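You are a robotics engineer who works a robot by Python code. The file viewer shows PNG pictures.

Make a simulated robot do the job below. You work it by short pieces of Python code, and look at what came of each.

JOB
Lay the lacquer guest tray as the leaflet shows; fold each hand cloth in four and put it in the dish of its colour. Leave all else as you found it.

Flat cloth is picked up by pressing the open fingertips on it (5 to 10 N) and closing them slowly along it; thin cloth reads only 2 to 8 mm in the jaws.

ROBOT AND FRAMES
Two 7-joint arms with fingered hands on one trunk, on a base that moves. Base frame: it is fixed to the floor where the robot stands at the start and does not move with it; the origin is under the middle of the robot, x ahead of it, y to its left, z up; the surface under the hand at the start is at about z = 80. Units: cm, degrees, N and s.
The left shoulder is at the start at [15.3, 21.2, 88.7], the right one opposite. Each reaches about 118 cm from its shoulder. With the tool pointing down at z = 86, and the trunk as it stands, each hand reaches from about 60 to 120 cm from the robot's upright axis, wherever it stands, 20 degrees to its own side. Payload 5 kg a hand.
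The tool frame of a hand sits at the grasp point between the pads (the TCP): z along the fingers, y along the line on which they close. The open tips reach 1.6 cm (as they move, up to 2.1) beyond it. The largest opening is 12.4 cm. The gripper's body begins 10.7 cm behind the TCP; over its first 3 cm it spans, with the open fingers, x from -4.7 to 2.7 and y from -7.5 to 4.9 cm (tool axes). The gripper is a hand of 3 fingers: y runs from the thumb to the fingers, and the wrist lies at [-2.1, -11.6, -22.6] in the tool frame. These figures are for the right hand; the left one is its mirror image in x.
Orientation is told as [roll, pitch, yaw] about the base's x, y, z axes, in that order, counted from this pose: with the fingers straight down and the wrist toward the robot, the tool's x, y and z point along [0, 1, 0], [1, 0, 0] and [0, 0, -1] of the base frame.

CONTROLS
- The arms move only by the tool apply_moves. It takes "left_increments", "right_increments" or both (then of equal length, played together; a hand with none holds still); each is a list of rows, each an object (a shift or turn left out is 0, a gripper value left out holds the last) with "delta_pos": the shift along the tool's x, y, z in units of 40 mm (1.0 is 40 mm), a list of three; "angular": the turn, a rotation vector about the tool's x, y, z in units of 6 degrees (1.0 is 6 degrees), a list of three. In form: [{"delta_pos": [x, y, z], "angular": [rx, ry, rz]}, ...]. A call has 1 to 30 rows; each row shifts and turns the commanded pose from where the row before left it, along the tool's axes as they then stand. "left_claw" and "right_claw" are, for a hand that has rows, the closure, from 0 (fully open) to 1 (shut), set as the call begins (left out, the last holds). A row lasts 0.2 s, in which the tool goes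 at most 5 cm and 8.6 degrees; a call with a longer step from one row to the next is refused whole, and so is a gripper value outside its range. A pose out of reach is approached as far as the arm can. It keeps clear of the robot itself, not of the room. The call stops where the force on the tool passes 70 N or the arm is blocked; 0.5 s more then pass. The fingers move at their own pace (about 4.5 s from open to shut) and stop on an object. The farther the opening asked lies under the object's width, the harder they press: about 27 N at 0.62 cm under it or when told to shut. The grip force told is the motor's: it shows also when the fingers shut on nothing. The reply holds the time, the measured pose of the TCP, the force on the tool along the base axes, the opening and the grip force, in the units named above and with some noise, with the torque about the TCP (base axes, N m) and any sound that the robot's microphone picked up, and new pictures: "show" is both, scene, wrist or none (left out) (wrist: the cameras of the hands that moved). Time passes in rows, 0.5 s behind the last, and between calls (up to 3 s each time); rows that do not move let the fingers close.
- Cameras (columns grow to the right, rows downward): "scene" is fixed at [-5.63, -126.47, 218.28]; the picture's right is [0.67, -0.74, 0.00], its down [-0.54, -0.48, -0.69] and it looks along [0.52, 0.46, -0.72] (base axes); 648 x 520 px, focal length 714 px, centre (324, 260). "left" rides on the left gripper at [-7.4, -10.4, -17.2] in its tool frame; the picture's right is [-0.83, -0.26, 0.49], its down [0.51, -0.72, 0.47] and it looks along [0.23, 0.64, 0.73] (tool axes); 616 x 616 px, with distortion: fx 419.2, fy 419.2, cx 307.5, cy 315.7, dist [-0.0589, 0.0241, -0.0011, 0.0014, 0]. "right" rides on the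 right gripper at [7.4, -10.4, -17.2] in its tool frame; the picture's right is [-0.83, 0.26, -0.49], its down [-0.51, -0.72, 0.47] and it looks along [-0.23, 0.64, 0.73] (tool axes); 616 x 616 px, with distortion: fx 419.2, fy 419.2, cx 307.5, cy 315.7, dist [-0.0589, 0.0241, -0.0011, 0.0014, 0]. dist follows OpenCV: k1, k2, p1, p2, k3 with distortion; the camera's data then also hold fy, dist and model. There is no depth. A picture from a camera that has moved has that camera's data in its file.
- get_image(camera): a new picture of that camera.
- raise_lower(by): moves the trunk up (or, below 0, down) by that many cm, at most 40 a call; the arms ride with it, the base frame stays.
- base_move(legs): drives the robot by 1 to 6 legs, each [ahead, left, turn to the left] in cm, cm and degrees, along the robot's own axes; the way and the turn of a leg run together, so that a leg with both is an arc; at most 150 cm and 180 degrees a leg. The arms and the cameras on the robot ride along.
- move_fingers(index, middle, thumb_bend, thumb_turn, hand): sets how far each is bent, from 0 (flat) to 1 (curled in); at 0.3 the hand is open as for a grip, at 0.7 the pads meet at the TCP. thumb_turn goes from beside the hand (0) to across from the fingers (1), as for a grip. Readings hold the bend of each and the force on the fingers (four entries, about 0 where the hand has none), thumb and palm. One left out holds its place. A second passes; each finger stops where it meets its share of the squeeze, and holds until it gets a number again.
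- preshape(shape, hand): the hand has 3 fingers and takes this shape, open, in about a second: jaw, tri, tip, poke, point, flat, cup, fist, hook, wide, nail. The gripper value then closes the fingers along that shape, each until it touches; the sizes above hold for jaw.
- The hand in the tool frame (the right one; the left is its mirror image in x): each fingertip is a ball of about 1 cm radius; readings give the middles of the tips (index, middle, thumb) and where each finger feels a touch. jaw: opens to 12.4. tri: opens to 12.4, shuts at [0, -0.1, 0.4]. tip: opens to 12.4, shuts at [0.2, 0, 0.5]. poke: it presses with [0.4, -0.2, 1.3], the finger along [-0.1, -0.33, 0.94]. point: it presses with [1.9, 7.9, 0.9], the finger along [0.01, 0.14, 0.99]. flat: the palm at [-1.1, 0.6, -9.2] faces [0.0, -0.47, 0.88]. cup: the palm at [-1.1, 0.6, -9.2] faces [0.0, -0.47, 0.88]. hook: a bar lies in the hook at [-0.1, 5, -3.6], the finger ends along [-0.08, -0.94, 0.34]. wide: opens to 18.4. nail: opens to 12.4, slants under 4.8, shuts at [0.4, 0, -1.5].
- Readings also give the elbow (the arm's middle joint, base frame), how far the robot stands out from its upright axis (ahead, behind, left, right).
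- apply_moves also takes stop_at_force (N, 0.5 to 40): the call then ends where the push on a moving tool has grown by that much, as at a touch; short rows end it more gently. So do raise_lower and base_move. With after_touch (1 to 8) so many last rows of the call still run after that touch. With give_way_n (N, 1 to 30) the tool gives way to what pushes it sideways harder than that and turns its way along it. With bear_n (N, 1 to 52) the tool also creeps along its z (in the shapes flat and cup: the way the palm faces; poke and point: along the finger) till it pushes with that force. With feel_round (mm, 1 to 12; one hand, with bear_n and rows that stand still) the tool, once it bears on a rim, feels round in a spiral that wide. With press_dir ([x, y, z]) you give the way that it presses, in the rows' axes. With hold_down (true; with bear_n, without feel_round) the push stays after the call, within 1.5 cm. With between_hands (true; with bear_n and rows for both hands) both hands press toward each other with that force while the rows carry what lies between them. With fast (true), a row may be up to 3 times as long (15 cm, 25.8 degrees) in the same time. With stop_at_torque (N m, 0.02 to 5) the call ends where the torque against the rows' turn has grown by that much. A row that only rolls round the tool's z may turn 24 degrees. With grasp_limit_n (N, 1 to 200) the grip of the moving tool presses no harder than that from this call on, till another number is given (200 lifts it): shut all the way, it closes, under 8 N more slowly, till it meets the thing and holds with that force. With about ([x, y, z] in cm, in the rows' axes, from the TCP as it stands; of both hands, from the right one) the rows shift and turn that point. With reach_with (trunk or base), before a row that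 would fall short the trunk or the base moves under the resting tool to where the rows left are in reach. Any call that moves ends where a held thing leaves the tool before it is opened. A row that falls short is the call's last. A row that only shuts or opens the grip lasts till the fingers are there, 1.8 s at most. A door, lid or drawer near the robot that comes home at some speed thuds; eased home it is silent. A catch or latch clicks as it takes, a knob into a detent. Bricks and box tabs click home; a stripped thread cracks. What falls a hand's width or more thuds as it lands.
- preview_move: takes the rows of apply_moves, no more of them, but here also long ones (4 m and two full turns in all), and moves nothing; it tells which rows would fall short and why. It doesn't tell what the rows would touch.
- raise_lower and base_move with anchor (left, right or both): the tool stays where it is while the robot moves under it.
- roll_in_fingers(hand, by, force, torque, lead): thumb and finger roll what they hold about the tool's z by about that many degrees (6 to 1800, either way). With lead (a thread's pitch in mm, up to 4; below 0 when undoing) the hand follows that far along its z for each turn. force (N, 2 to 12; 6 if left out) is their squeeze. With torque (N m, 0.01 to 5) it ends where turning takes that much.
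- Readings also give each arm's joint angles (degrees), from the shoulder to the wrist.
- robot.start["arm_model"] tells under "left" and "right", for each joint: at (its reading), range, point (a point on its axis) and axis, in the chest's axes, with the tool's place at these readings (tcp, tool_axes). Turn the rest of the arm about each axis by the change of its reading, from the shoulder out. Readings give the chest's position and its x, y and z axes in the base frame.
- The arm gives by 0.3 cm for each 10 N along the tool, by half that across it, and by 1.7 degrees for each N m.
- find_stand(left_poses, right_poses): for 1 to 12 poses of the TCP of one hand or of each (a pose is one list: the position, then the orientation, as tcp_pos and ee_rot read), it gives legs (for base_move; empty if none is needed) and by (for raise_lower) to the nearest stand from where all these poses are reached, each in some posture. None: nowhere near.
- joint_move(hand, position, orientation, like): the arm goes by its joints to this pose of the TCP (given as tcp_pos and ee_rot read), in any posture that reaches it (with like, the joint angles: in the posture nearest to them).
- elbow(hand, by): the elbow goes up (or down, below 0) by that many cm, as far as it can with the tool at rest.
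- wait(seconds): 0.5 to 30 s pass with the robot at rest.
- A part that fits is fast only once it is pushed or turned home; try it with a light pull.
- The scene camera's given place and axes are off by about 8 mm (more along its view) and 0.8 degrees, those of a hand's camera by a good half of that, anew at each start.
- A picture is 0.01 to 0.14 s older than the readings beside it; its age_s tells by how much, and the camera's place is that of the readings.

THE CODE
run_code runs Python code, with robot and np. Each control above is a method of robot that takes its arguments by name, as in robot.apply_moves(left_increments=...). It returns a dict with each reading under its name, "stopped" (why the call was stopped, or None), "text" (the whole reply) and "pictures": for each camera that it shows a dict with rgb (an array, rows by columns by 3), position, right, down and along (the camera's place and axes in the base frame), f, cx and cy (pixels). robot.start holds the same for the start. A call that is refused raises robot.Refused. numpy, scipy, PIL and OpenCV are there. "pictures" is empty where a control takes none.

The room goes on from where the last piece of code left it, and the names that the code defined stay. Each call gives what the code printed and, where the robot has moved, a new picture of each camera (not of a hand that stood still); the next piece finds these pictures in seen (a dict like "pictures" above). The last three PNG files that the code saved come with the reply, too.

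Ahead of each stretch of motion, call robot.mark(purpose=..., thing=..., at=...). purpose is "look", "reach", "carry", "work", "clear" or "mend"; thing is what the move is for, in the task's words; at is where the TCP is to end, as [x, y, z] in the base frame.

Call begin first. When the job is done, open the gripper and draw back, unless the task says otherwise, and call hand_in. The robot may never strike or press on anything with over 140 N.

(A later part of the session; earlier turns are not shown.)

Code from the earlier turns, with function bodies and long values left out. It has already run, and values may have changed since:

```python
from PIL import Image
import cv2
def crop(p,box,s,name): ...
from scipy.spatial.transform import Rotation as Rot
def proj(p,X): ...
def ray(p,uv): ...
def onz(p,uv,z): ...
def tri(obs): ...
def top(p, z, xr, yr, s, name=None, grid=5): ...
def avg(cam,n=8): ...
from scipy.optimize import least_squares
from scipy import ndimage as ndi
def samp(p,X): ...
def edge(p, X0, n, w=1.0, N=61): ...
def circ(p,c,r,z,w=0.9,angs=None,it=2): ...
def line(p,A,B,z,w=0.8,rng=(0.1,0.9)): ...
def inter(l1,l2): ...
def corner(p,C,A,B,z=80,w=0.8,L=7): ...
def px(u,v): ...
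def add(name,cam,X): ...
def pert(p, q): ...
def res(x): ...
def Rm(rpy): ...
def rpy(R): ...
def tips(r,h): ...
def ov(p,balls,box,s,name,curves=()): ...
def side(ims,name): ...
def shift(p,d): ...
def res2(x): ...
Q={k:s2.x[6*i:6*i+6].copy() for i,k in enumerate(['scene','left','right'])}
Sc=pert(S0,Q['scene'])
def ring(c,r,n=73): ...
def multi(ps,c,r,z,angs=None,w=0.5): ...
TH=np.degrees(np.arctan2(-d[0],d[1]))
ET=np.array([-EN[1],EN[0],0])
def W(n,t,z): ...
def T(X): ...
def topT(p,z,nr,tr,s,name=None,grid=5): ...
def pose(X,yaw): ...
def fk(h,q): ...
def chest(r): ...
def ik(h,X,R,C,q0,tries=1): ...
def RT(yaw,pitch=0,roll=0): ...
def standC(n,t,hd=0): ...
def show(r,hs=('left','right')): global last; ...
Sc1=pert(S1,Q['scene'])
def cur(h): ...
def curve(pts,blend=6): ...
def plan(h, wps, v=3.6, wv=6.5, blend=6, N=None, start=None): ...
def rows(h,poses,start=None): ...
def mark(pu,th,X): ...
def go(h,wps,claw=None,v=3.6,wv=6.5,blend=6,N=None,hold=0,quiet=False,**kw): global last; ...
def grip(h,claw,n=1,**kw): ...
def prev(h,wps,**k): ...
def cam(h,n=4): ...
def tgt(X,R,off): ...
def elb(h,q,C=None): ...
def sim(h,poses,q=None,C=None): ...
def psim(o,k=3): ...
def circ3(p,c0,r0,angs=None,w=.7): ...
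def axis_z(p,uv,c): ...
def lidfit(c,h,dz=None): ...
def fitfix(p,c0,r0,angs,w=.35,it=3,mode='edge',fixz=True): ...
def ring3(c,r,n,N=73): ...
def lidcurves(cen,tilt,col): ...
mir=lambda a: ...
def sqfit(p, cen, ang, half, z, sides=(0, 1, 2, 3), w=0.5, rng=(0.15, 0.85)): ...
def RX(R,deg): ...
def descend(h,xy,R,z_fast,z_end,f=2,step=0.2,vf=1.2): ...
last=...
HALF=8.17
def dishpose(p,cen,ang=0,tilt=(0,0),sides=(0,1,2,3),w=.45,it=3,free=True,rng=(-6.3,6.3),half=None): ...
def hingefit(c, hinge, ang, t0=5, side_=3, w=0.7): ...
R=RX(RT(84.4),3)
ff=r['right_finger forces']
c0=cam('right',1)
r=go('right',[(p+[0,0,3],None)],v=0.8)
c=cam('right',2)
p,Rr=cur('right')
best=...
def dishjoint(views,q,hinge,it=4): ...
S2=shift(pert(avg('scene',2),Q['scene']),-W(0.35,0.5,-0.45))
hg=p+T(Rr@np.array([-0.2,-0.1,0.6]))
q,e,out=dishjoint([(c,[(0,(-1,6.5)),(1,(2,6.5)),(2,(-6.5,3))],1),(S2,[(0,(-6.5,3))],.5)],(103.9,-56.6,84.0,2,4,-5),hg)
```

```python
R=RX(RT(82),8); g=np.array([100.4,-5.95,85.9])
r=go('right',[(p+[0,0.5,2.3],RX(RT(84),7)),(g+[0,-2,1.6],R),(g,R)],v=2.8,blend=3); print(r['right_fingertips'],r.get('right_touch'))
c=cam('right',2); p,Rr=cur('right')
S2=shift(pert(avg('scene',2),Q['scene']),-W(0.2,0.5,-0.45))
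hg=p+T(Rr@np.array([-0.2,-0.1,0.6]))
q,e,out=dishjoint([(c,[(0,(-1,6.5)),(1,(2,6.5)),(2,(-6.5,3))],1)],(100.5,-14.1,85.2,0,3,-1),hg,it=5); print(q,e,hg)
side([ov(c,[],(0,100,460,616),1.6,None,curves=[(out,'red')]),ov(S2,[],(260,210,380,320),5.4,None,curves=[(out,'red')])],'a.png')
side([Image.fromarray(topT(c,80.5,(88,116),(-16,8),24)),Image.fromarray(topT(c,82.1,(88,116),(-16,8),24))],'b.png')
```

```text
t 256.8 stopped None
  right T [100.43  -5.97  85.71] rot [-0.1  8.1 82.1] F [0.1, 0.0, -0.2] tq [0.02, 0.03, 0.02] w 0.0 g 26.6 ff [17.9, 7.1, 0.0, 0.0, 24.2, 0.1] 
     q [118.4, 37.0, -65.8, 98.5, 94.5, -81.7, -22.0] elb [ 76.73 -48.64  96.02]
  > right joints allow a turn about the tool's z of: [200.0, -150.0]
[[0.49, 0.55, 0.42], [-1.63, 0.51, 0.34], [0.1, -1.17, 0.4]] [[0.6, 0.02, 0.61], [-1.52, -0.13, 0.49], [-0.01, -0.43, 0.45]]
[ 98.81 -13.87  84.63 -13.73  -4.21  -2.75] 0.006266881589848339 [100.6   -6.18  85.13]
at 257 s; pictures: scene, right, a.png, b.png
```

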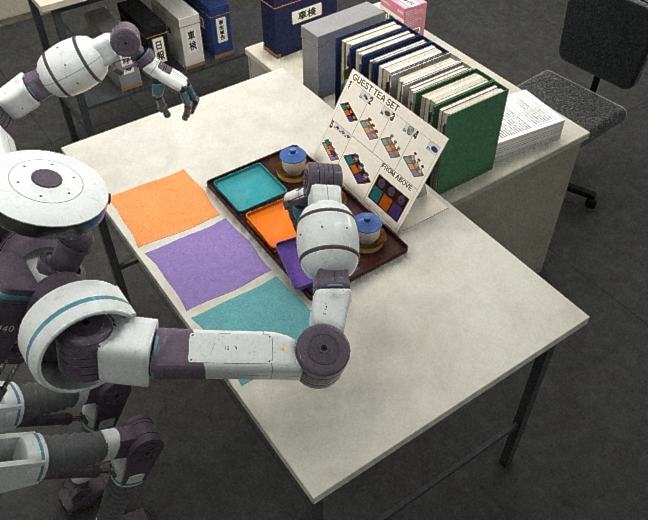

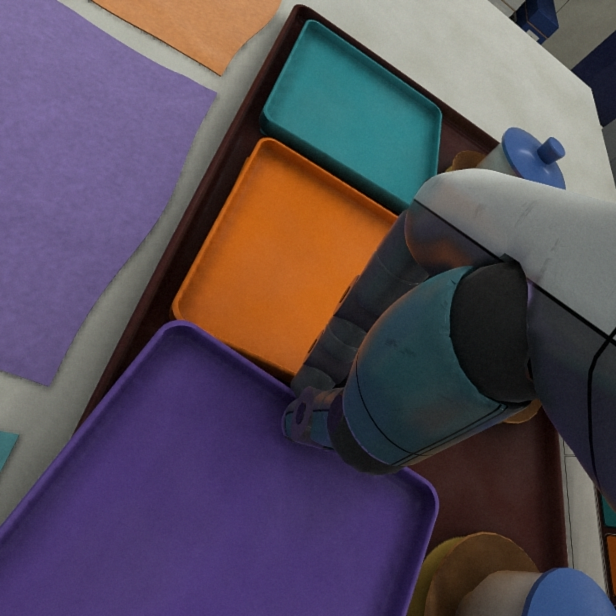

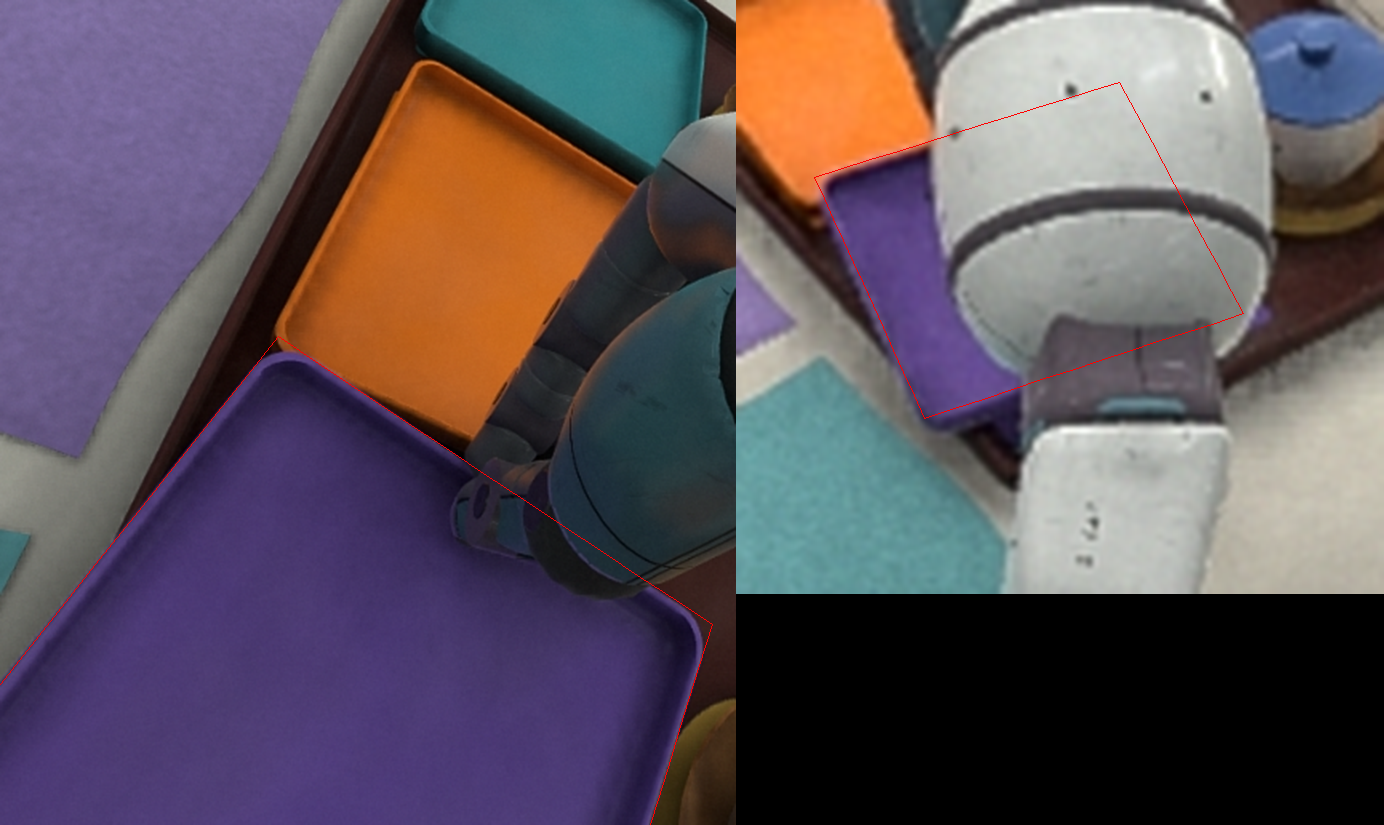

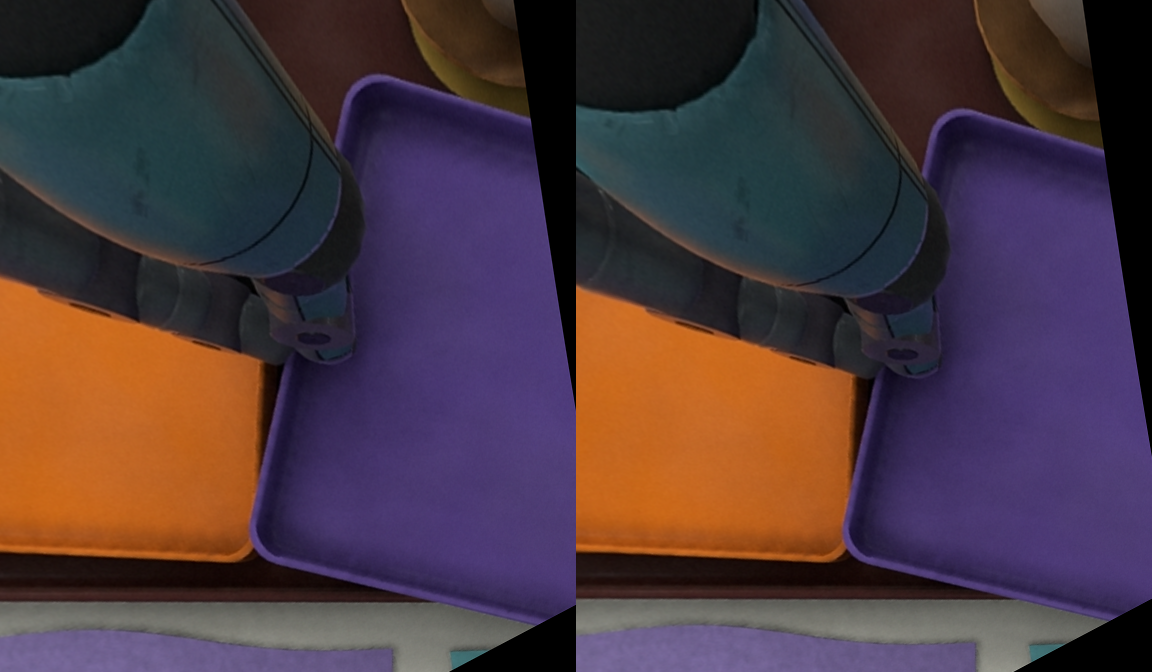

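```python
R=RX(RT(95),9)
r=go('right',[(p+[0,0,0.8],None),((100.5,-5.95,86.4),R)],v=1,wv=4,blend=0.5); print(r['right_fingertips'],r.get('right_touch'))
def purple(n=1):
    c=cam('right',n); p,Rr=cur('right'); tc=last['right_touch']
    a0=np.degrees(np.arctan2(tc[1][1]-tc[0][1],tc[0][0]-tc[1][0]))+rpy(Rr)[2]-TH-90
    hg=p+T(Rr@np.array([-0.2,-0.1,0.6])); best=None
    for a in (a0,a0-3,a0+3):
      for tn in (-4,2):
        cen=hg+8.05*np.array([np.sin(np.radians(a)),-np.cos(np.radians(a)),-0.03])
        try: o=dishjoint([(c,[(0,(-1,6.5)),(1,(2,6.5)),(2,(-6.5,3))],1)],(*cen,a,tn,-2),hg,it=5)
        except Exception: continue
        if best is None or o[1]<best[1]: best=o
    print('dish',best[0],round(best[1],3),'hinge',hg); return c,best
c,b=purple()
ov(c,[],(0,100,460,616),1.8,'a.png',curves=[(b[2],'red')])
```

```text
t 258.6 stopped None
  right T [100.48  -5.91  86.37] rot [ 0.2  9.3 94.9] F [0.4, 0.1, 0.1] tq [-0.03, 0.03, 0.0] w 0.0 g 21.6 ff [0.0, 0.0, 0.0, 0.0, 0.0, 0.0] 
     q [118.9, 34.4, -65.0, 94.6, 99.1, -87.0, -34.9] elb [ 77.92 -46.75  96.2 ]
  > right joints allow a turn about the tool's z of: [220.0, -140.0]
[[1.36, 0.34, 0.41], [-1.44, 0.09, 0.16], [0.08, 0.2, -0.01]] None
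Traceback (most recent call last):
  File "code92", line 15, in <module>
    c,b=purple()
        ~~~~~~^^
  File "code92", line 5, in purple
    c=cam('right',n); p,Rr=cur('right'); tc=last['right_touch']
                                            ~~~~^^^^^^^^^^^^^^^
KeyError: 'right_touch'
at 259 s; pictures: scene, right
```

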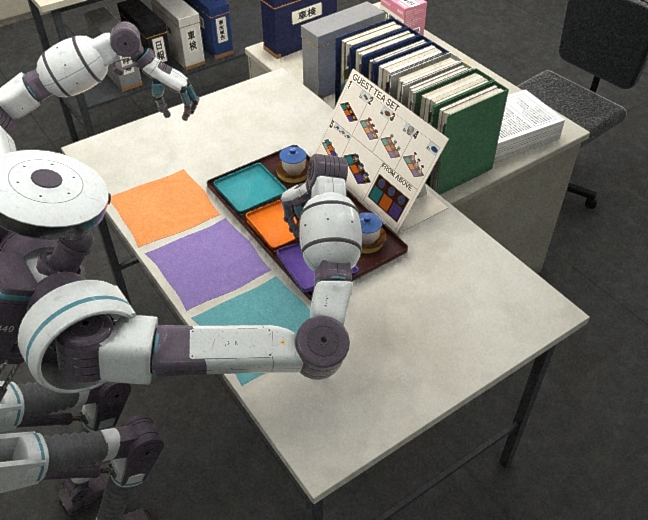

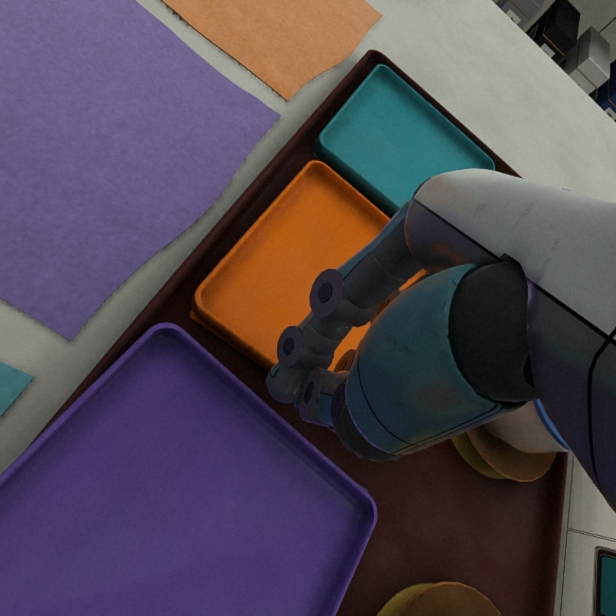

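```python
print([l for l in r['text'].split('\n') if 'sound' in l or 'heard' in l])
c=cam('right',3); S2=shift(pert(avg('scene',4),Q['scene']),-W(0.2,0.5,-0.45))
side([Image.fromarray(topT(c,82.1,(86,116),(-22,8),22)),Image.fromarray(topT(S2,82.1,(86,116),(-26,4),22))],'a.png')
for a in (-6,-10):
    for tn in (0,4):
        try: print(dishpose(c,(99.5,-14.5,82.3),a,tilt=(tn,0),sides=(0,1,2),w=.9,it=5)[:2])
        except Exception as ex: print('x')
```

```text
[]
(array([ 99.15, -14.22,  83.01,  -7.73,   2.39,   2.87]), np.float64(0.004910986670098804))
(array([ 99.14, -14.2 ,  83.  ,  -7.84,   2.16,   3.08]), np.float64(0.004476444128437507))
(array([ 99.18, -14.24,  83.01,  -7.61,   2.66,   2.62]), np.float64(0.004886850078102967))
(array([ 99.18, -14.24,  83.01,  -7.61,   2.67,   2.62]), np.float64(0.00452864810207565))
at 259 s; pictures: a.png
```

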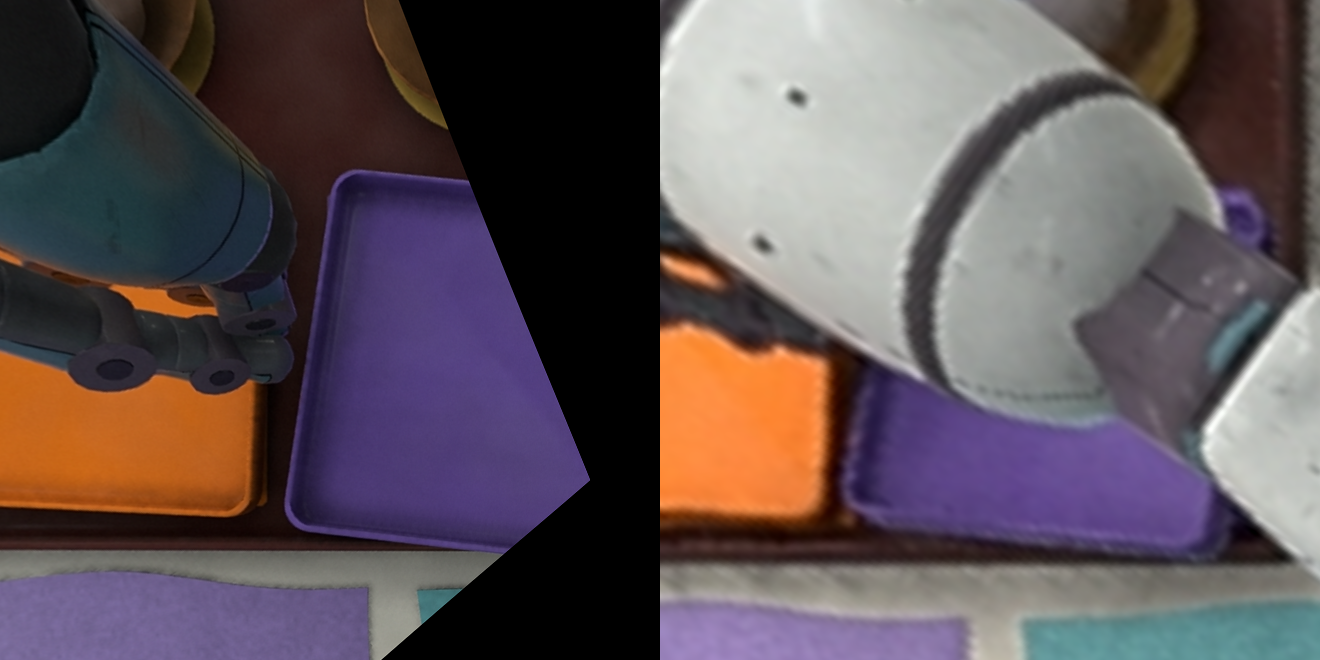

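```python
R=RX(RT(90.6),-0.5)
mark('mend','purple dish',(106.55,-13.95,82.6))
r=go('right',[((104.9,-14.9,85.3),R)],claw=0.35,N=14); print(r['right_fingertips'])
c=cam('right',2); print(T(tips(r,'right')))
q,e,out=dishpose(c,(99.16,-14.2,83.0),-7.7,tilt=(2.4,2.8),w=.6,it=4); print(q,e)
ov(c,[(X,.85,'red') for X in tips(r,'right')],(0,130,460,616),1.8,'a.png',curves=[(out,'red')])
```

```text
t 261.8 stopped None
  right T [104.91 -14.96  85.27] rot [-0.3 -0.5 90.7] F [0.3, -0.1, 0.1] tq [-0.01, 0.04, 0.02] w 8.07 g 0.1 ff [0.1, 0.0, 0.1, 0.0, 0.1, 0.0] 
     q [114.0, 42.3, -59.9, 89.2, 104.9, -82.8, -45.5] elb [ 73.69 -52.4   94.  ]
  > right joints allow a turn about the tool's z of: [210.0, -130.0]
[[0.81, 4.87, 0.52], [-1.52, 5.01, 0.38], [0.0, -5.26, 0.4]]
[[104.05 -10.09  84.79]
 [106.37  -9.93  84.94]
 [104.98 -20.21  84.82]]
[ 99.38 -14.67  83.13  -5.49   6.    -0.16] 0.018520973580780975
at 262 s; pictures: scene, right, a.png
```

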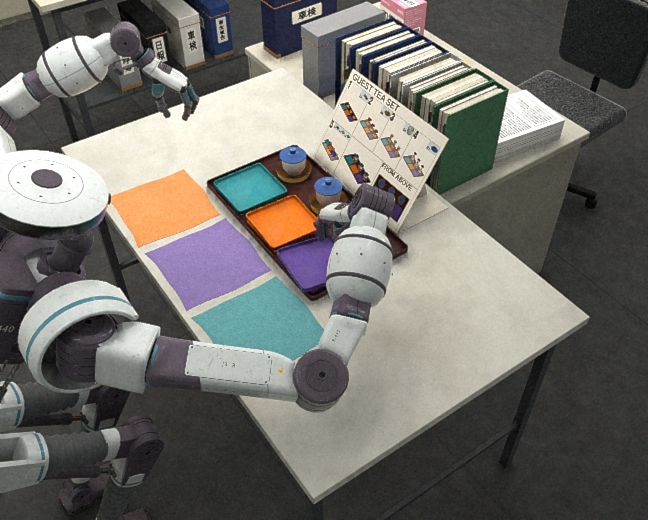

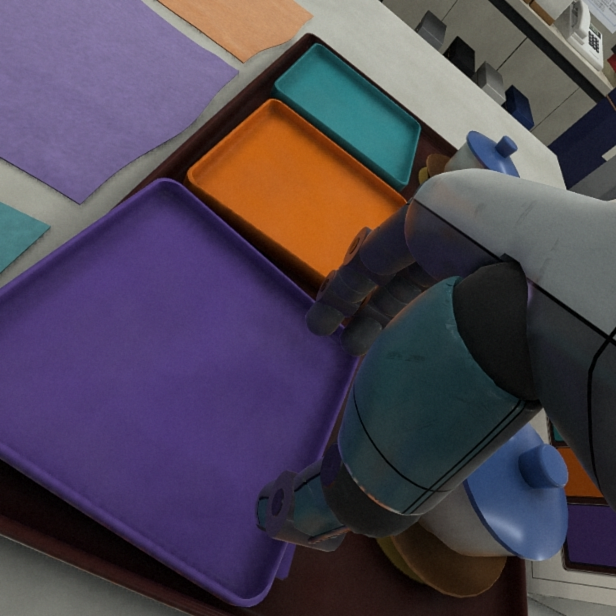

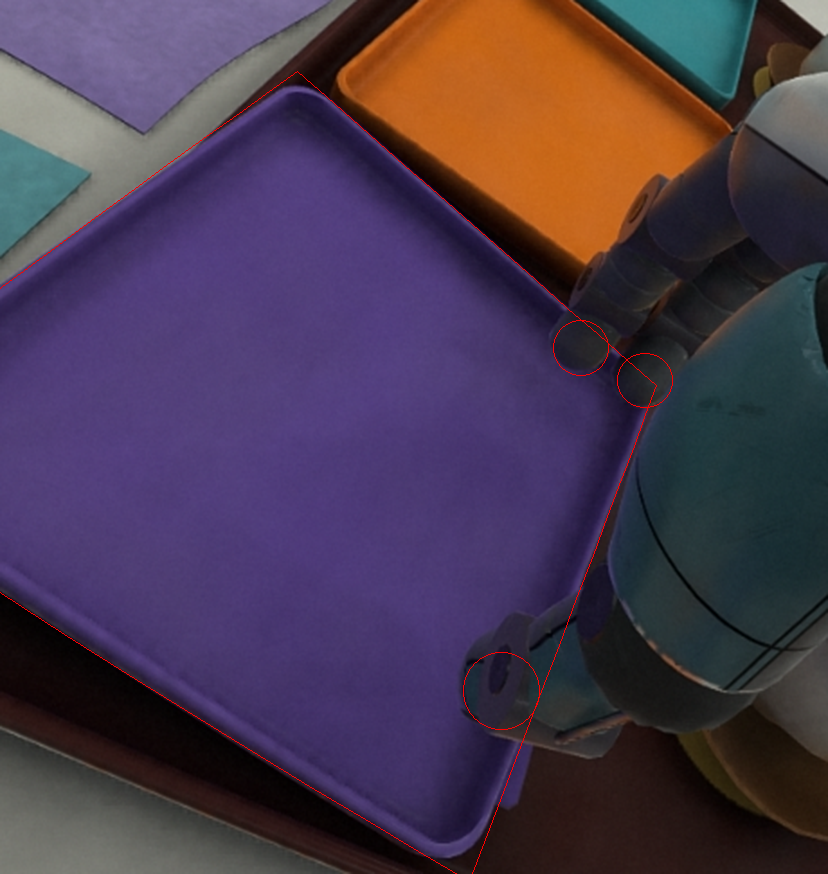

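```python
q,e,out=dishpose(c,q[:3],q[3],tilt=tuple(q[4:]),w=.35,it=5); print(q,e)
p,Rr=cur('right')
r=descend('right',p[:2],R,83.6,82.3,f=2,step=0.2); print(r['right_fingertips'],r.get('right_touch'))
assert r['stopped']
p,Rr=cur('right')
def rot2(v,a): a=np.radians(a); return np.array([v[0]*np.cos(a)-v[1]*np.sin(a),v[0]*np.sin(a)+v[1]*np.cos(a)])
fin=np.array([100.62,-13.95])+rot2(p[:2]-q[:2],-q[3]); print(fin)
ps=[(p,Rr)]+[(np.r_[p[:2]+(fin-p[:2])*s_,p[2]],RX(RT(90.6-q[3]*s_),-0.5)) for s_ in np.linspace(0,1,9)[1:]]
r=robot.apply_moves(right_increments=rows('right',ps),bear_n=2.5); show(r,('right',)); print(r['right_fingertips'],r.get('right_touch'))
c=cam('right',2)
q,e,out=dishpose(c,(100.5,-14,82.15),0,w=.8,it=6); print(q,e)
ov(c,[],(0,130,460,616),1.8,'a.png',curves=[(out,'red')])
```

```text
[ 99.35 -14.69  83.08  -5.9    5.67  -0.53] 0.012360376174260779
t 264.1 stopped stopped in row 9 (right hand): the force on the tool changed by as much as was asked; the commanded pose now lies on the row's line, as far along as the tool got
  right T [104.89 -14.96  83.05] rot [ 0.1 -0.7 90.7] F [0.3, 0.1, 0.1] tq [-0.03, 0.04, 0.02] w 8.11 g 0.1 ff [0.1, 0.0, 0.0, 0.0, 0.0, 0.1] 
     q [112.2, 42.3, -59.8, 89.2, 104.3, -81.9, -46.4] elb [ 73.39 -52.38  92.8 ]
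  > right joints allow a turn about the tool's z of: [210.0, -130.0]
  > stopped in row 9 (right hand): the force on the tool changed by as much as was asked; the commanded pose now lies on the row's line, as far along as the tool got
[[0.77, 4.92, 0.55], [-1.52, 5.01, 0.38], [0.0, -5.26, 0.4]] None
[106.17 -13.65]
t 266.4 stopped None
  right T [106.21 -13.59  82.94] rot [-0.1 -0.7 95.9] F [0.2, 0.1, 0.0] tq [-0.01, 0.04, 0.01] w 8.04 g 0.0 ff [0.0, 0.0, 0.0, 0.1, 0.1, 0.1] 
     q [112.9, 38.8, -59.9, 84.7, 105.1, -84.8, -51.9] elb [ 75.15 -50.07  92.79]
  > right joints allow a turn about the tool's z of: [230.0, -120.0]
[[0.85, 4.95, 0.51], [-1.52, 5.01, 0.38], [-0.01, -5.21, 0.41]] None
[100.09 -14.25  82.3   -2.14   0.04   0.4 ] 0.006414545903141722
at 266 s; pictures: scene, right, a.png
```

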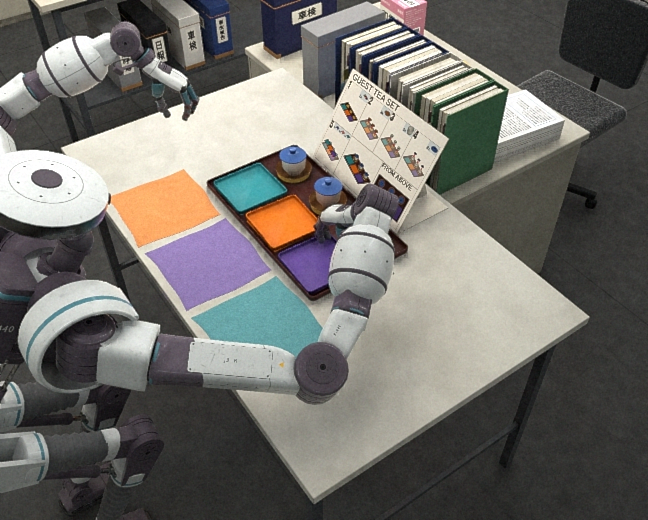

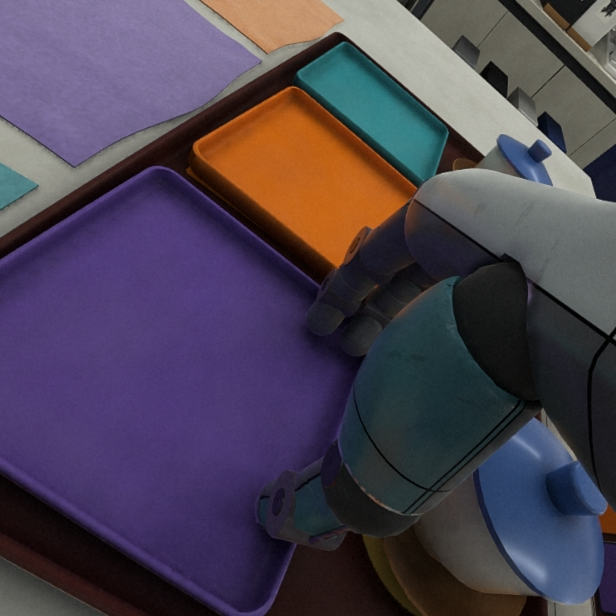

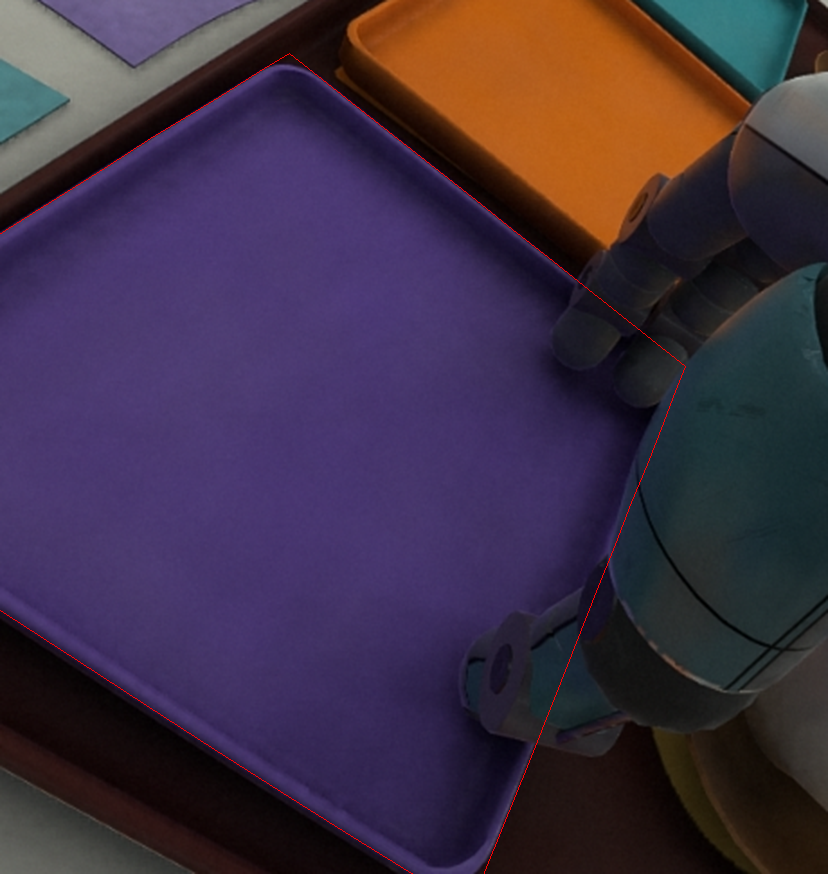

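```python
p,Rr=cur('right')
fin=np.array([100.62,-13.98])+rot2(p[:2]-q[:2],-q[3]); print(fin)
p1=p-[0,0,.25]
ps=[(p1,Rr)]*3+[(np.r_[p[:2]+(fin-p[:2])*s_,p1[2]],RX(RT(95.9-q[3]*s_),-0.7)) for s_ in np.linspace(0,1,5)[1:]]
r=robot.apply_moves(right_increments=rows('right',ps),bear_n=2.5); show(r,('right',)); print(r['right_fingertips'],r.get('right_touch'))
c=cam('right',2)
q,e,out=dishpose(c,(100.5,-14,82.25),0,w=.7,it=6); print(q,e)
```

```text
[106.71 -13.09]
t 268.2 stopped None
  right T [106.71 -13.1   82.74] rot [-0.1 -0.1 98.3] F [-0.8, -0.2, 2.9] tq [-0.19, 0.06, -0.05] w 8.06 g 0.0 ff [0.0, 0.1, 0.1, 0.0, 3.0, 0.0] 
     q [113.3, 37.3, -60.1, 82.9, 105.0, -86.3, -54.3] elb [ 75.91 -49.03  92.8 ]
  > right joints allow a turn about the tool's z of: [220.0, -120.0]
[[0.85, 4.95, 0.51], [-1.52, 5.01, 0.38], [0.19, -5.19, 0.5]] [None, None, [0.44, -5.83, 1.44]]
[100.56 -14.01  82.29  -0.97  -0.19   0.22] 0.007399321816388138
at 268 s; pictures: scene, right
```

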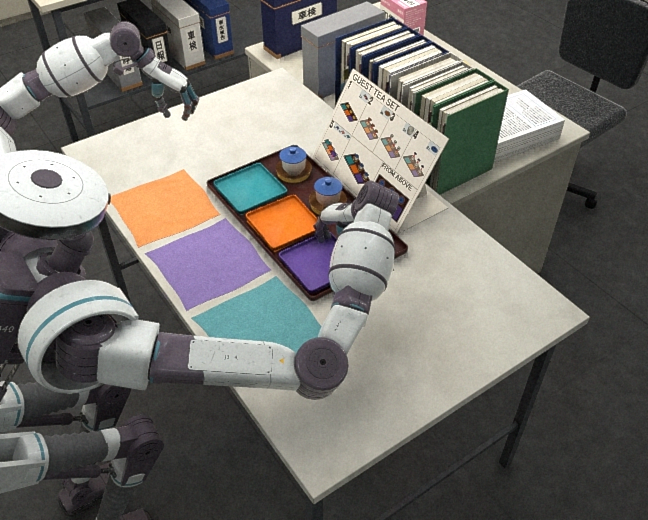

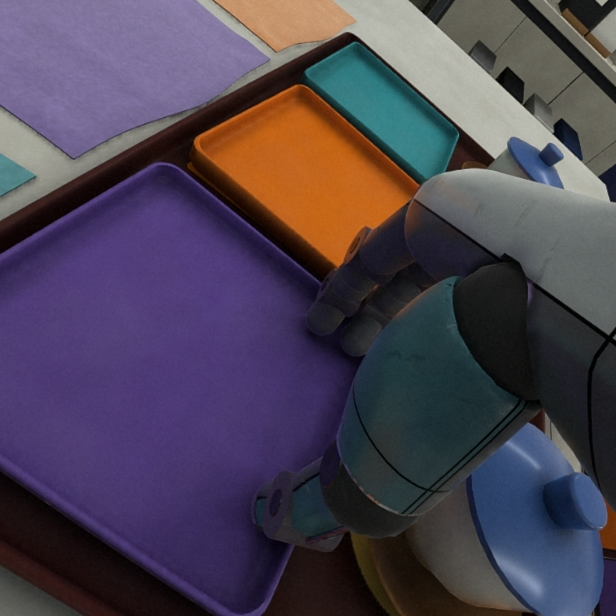

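```python
def clothmask(p,col,z,nr,tr,s=10):
    im=topT(p,z,nr,tr,s); hsv=cv2.cvtColor(im,cv2.COLOR_RGB2HSV).astype(int); H,S_,V=hsv[...,0],hsv[...,1],hsv[...,2]
    m={'teal':(H>80)&(H<100)&(S_>55),'purple':(H>118)&(H<145)&(S_>40),'orange':(H>5)&(H<20)&(S_>90)}[col]&(V>45)
    m=ndi.binary_opening(m,iterations=2); lab,n=ndi.label(m)
    if n==0: return m,None
    m=lab==(1+np.argmax(ndi.sum(m,lab,range(1,n+1))))
    ii,jj=np.nonzero(m); return m,np.c_[nr[1]-ii/s,tr[1]-jj/s]
def corners(P_):
    return {k:P_[np.argmax(P_@np.array(v))] for k,v in dict(FL=(1,1),FR=(1,-1),NL=(-1,1),NR=(-1,-1)).items()}
CL={}
for col,p_,tr in(('orange',Sc,(18,50)),('purple',Sc1,(-10,18.5)),('teal',Sc1,(-38,-9))):
    m,P_=clothmask(p_,col,79.85,(60,90.8),tr); CL[col]=corners(P_); print(col,CL[col],m.sum()/100)
cpB=np.array(last['chest position']);cRB=np.array(last['chest axes']).T; bx=last['robot x, y, heading']; print(T([bx[0],bx[1],0]),bx[2]-TH,T(cpB))
def standD(dn,dt): return cpB+W(dn,dt,0),cRB
def RL(yaw,lean): return Rot.from_rotvec(-np.radians(lean)*ET).as_matrix()@RT(yaw)   # lean>0: wrist toward the robot
print(T(RL(0,30)@np.array([0,0,-10.])))
qr=np.array(last['right_joint angles']);ql=np.array(last['left_joint angles'])
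for dn in(-27,):
  for nm,tc in(('purple',4.6),('teal',-23),('orange',32)):
    for n_,z_,yaw,lean in[(86,82,15,0),(66,83,15,35),(67,82,45,0),(87,83,45,-20),(87,82,90,0),(66,84,90,45)]:
        o=[]
        for h,sg,q0_ in(('right',1,[120,50,-62,100,80,-75,10]),('left',-1,[130,50,-80,100,85,-70,10])):
            q,e=ik(h,W(n_,tc-sg*10,z_),RL(sg*yaw,lean),standD(dn,6.5),q0_); o.append((np.round(q).astype(int),round(e,1),round(elb(h,q,standD(dn,6.5))[0][2])))
        print(nm,n_,yaw,lean,o[0][0],o[0][1:],'|',o[1][0],o[1][1:])
c=cam('right',4); crop(c,(0,0,360,260),3.5,'a.png')
```

```text
orange {'FL': array([89.3, 43.8]), 'FR': array([88.2, 19.4]), 'NL': array([64.6, 45.2]), 'NR': array([63.6, 20.4])} 624.36
purple {'FL': array([88.9, 16.7]), 'FR': array([88.7, -7.6]), 'NL': array([64.2, 17. ]), 'NR': array([64.1, -7.5])} 614.8
teal {'FL': array([ 88.5, -10.8]), 'FR': array([ 88.7, -33. ]), 'NL': array([ 64.1, -10.6]), 'NR': array([ 64.2, -35.2])} 588.23
[25.36 -2.25  0.  ] 0.20646961909178252 [ 35.06  -1.64 103.44]
[-5.   -0.    8.66]
purple 86 15 0 [117  40 -69  98  58 -75  41] (np.float64(0.0), 95) | [127  40 -84  97  63 -67  46] (np.float64(0.0), 101)
purple 66 15 35 [ 96  54 -65 142  10 -79  62] (np.float64(1.1), 86) | [112  55 -83 142   9 -78  73] (np.float64(0.7), 93)
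purple 67 45 0 [111  54 -65 123  73 -69  22] (np.float64(0.0), 94) | [125  55 -81 122  76 -61  25] (np.float64(0.0), 100)
purple 87 45 -20 [119  32 -66  72  91 -83  -2] (np.float64(0.0), 96) | [127  32 -80  71 100 -76  -3] (np.float64(0.0), 101)
purple 87 90 0 [116  31 -62  70 102 -83 -54] (np.float64(0.0), 94) | [122  32 -74  69 110 -78 -55] (np.float64(0.0), 98)
purple 66 90 45 [108  62 -67 135  60 -50 -27] (np.float64(0.0), 94) | [122  62 -83 135  58 -44 -21] (np.float64(0.0), 100)
teal 86 15 0 [112  60 -63  92  72 -66  15] (np.float64(0.0), 96) | [129  11 -87  82  58 -72  59] (np.float64(0.0), 102)
teal 66 15 35 [ 95  96 -68 136  11 -32  72] (np.float64(0.0), 104) | [ 121   14  -92  125    9 -100   83] (np.float64(0.0), 95)
teal 67 45 0 [104  80 -59 113  97 -61 -15] (np.float64(0.0), 99) | [128  21 -85 110  64 -68  47] (np.float64(0.0), 101)
teal 87 45 -20 [119  46 -64  61  97 -90 -26] (np.float64(0.0), 98) | [128   6 -80  57  94 -73   8] (np.float64(0.0), 101)
teal 87 90 0 [117  45 -59  57 107 -95 -76] (np.float64(0.0), 96) | [124   7 -76  57 104 -71 -44] (np.float64(0.0), 99)
teal 66 90 45 [ 99  93 -62 123 113 -35 -87] (np.float64(0.0), 103) | [128  24 -90 123  40 -59   6] (np.float64(0.0), 101)
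orange 86 15 0 [121  12 -75  83  50 -80  54] (np.float64(0.0), 96) | [125  61 -81  92  77 -60  18] (np.float64(0.0), 101)
orange 66 15 35 [ 110   16  -83  126    3 -102   72] (np.float64(0.0), 87) | [112  93 -84 136  14 -34  68] (np.float64(0.0), 102)
orange 67 45 0 [118  22 -74 111  59 -77  42] (np.float64(0.0), 94) | [121  79 -77 113  99 -58 -14] (np.float64(0.0), 101)
orange 87 45 -20 [122   7 -69  59  84 -79   9] (np.float64(0.0), 98) | [127  46 -78  60 106 -84 -27] (np.float64(0.0), 101)
orange 87 90 0 [120   8 -67  59  95 -76 -43] (np.float64(0.0), 96) | [123  45 -73  57 115 -90 -77] (np.float64(0.0), 99)
orange 66 90 45 [118  25 -79 124  40 -66  -2] (np.float64(0.0), 94) | [118  90 -80 123 110 -36 -85] (np.float64(0.0), 102)
at 268 s; pictures: a.png
```

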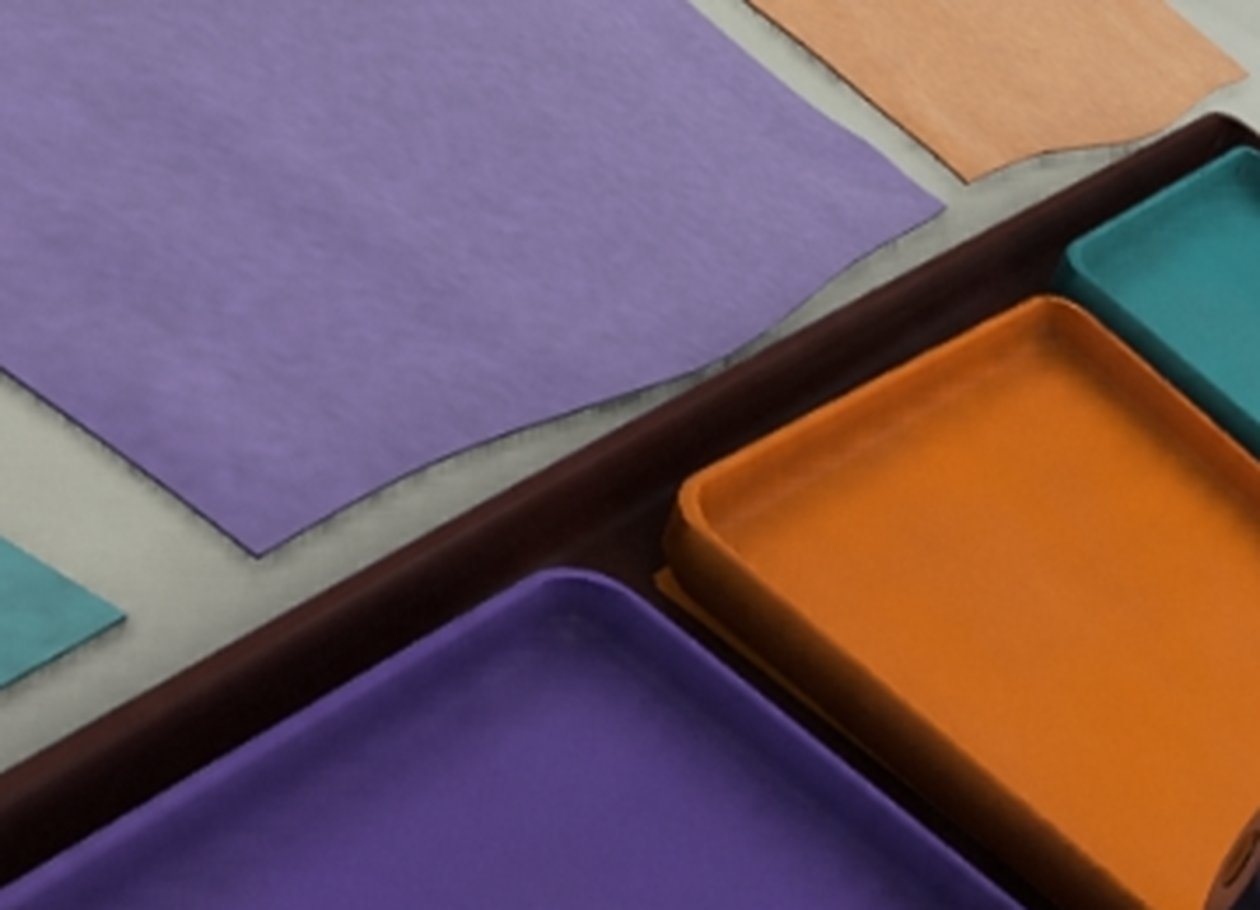

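```python
p,Rr=cur('right')
mark('clear','purple dish',p+[-1,0,11])
r=go('right',[(p+[-.4,0,4],None),(p+[-1.5,0,11],RT(80))],v=2.6,blend=3,quiet=True)
mark('reach','purple hand cloth',(85,-5,82))
r=robot.base_move(legs=[[-28.3,6.9,-0.2]]); show(r); bx=r['robot x, y, heading']; print(T([bx[0],bx[1],0]),bx[2]-TH)
S2=pert(avg('scene',4),Q['scene'])
_=topT(S2,81.7,(85,128),(-28,40),18,'a.png',grid=0)
```

```text
t 272.8 stopped None
  left T [63.76 56.19 96.14] rot [  0.1   0.3 -40.5] F [0.2, 0.1, 0.0] tq [-0.02, 0.01, -0.01] w 3.46 g 0.1 ff [0.0, 0.0, 0.1, 0.0, 0.1, 0.0] 
     q [129.3, 84.7, -69.6, 100.6, 108.3, -76.1, -23.1] elb [ 15.63  73.62 103.49]
  right T [76.43 -7.01 93.59] rot [ 0.3 -0.2 79.6] F [0.2, -0.1, -0.1] tq [0.01, 0.03, 0.01] w 8.04 g 0.0 ff [0.1, 0.0, 0.0, 0.1, 0.0, 0.0] 
     q [119.6, 40.7, -58.0, 90.1, 102.1, -83.9, -30.5] elb [ 45.79 -44.89  97.6 ]
[-3.66  5.25  0.  ] -0.19353038090821784
at 273 s; pictures: scene, right, left, a.png
```

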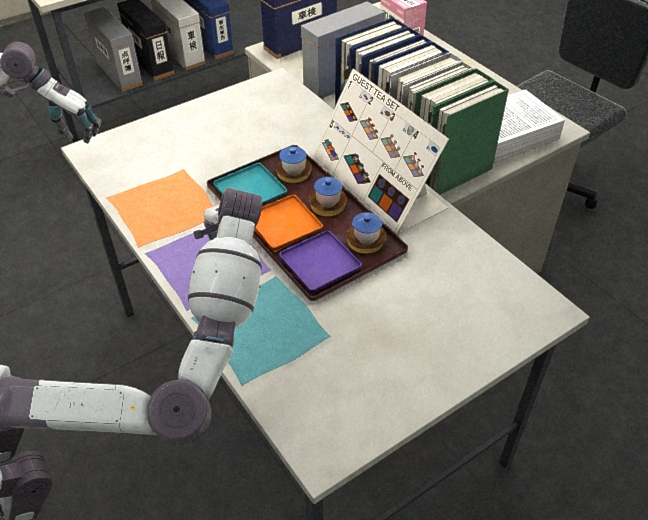

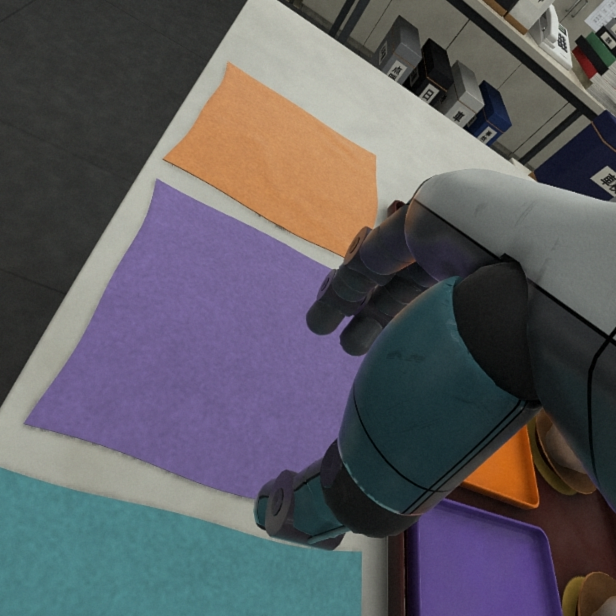

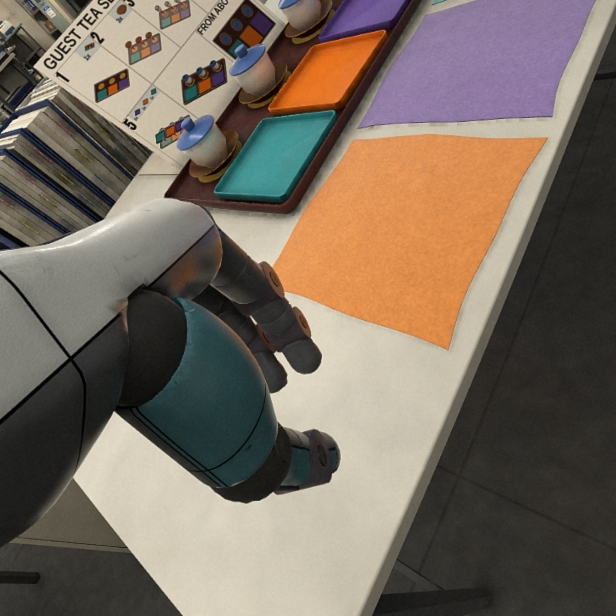

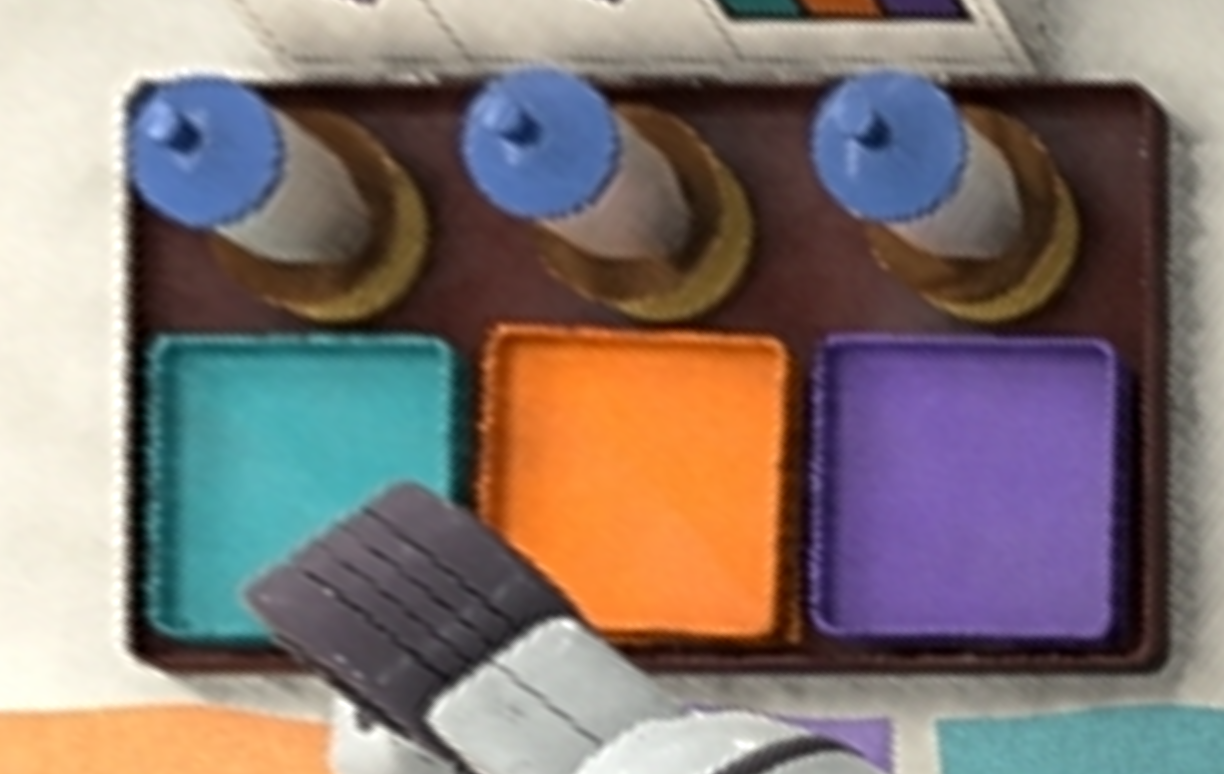

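```python
def plan2(wl,wr,**k):
    N=max(len(plan('left',wl,**k)),len(plan('right',wr,**k)))
    return rows('left',plan('left',wl,N=N,**k)),rows('right',plan('right',wr,N=N,**k))
def go2(wl,wr,cl=None,cr=None,v=3.6,wv=6.5,blend=6,pv=False,**kw):
    a,b=plan2(wl,wr,v=v,wv=wv,blend=blend)
    if pv:
        t=robot.preview_move(left_increments=a,right_increments=b)['text']; print(t.split('\n')[0] if 'every row' in t else t)
        if 'every row' not in t: return None
    if cl is not None: kw['left_claw']=float(cl)
    if cr is not None: kw['right_claw']=float(cr)
    r=robot.apply_moves(left_increments=a,right_increments=b,**kw); show(r); return r
RR=RT(12);RLf=RT(-12)
r=go2([((82,20,92),RLf),((85.3,14.6,85.5),RLf)],[((83,-6.5,90),RR),((85.3,-5.8,85.5),RR)],cl=0.75,cr=0.75,pv=True)
cl_,cr_=cam('left',2),cam('right',2)
side([Image.fromarray(topT(cl_,79.9,(74,94),(2,24),30)),Image.fromarray(topT(cr_,80.1,(74,94),(-15,7),30))],'a.png')
print(T(tips(r,'left')),T(tips(r,'right')))
```

```text
every row is in reach
t 276.4 stopped None
  left T [85.27 14.62 85.55] rot [ -0.1   0.3 -12. ] F [0.1, -0.1, 0.2] tq [0.03, 0.02, 0.0] w 3.36 g 0.0 ff [0.0, 0.0, 0.0, 0.0, 0.0, 0.0] 
     q [128.0, 38.8, -81.0, 95.4, 63.6, -72.1, 46.8] elb [ 47.31  53.55 101.91]
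  right T [85.28 -5.76 85.6 ] rot [ 0.1  0.2 12.1] F [0.0, -0.3, 0.2] tq [0.06, -0.01, 0.01] w 3.14 g 0.0 ff [0.0, 0.0, 0.0, 0.0, 0.0, 0.0] 
     q [119.6, 38.4, -69.0, 95.6, 59.1, -77.8, 42.1] elb [ 46.97 -43.13  96.81]
  > left joints allow a turn about the tool's z of: [180.0, -160.0]
  > right joints allow a turn about the tool's z of: [160.0, -180.0]
[[87.55 13.2  85.03]
 [88.08 15.44 85.14]
 [82.68 15.12 85.24]] [[87.55 -4.42 85.09]
 [88.05 -6.68 85.11]
 [82.75 -6.25 85.25]]
at 276 s; pictures: scene, right, left, a.png
```

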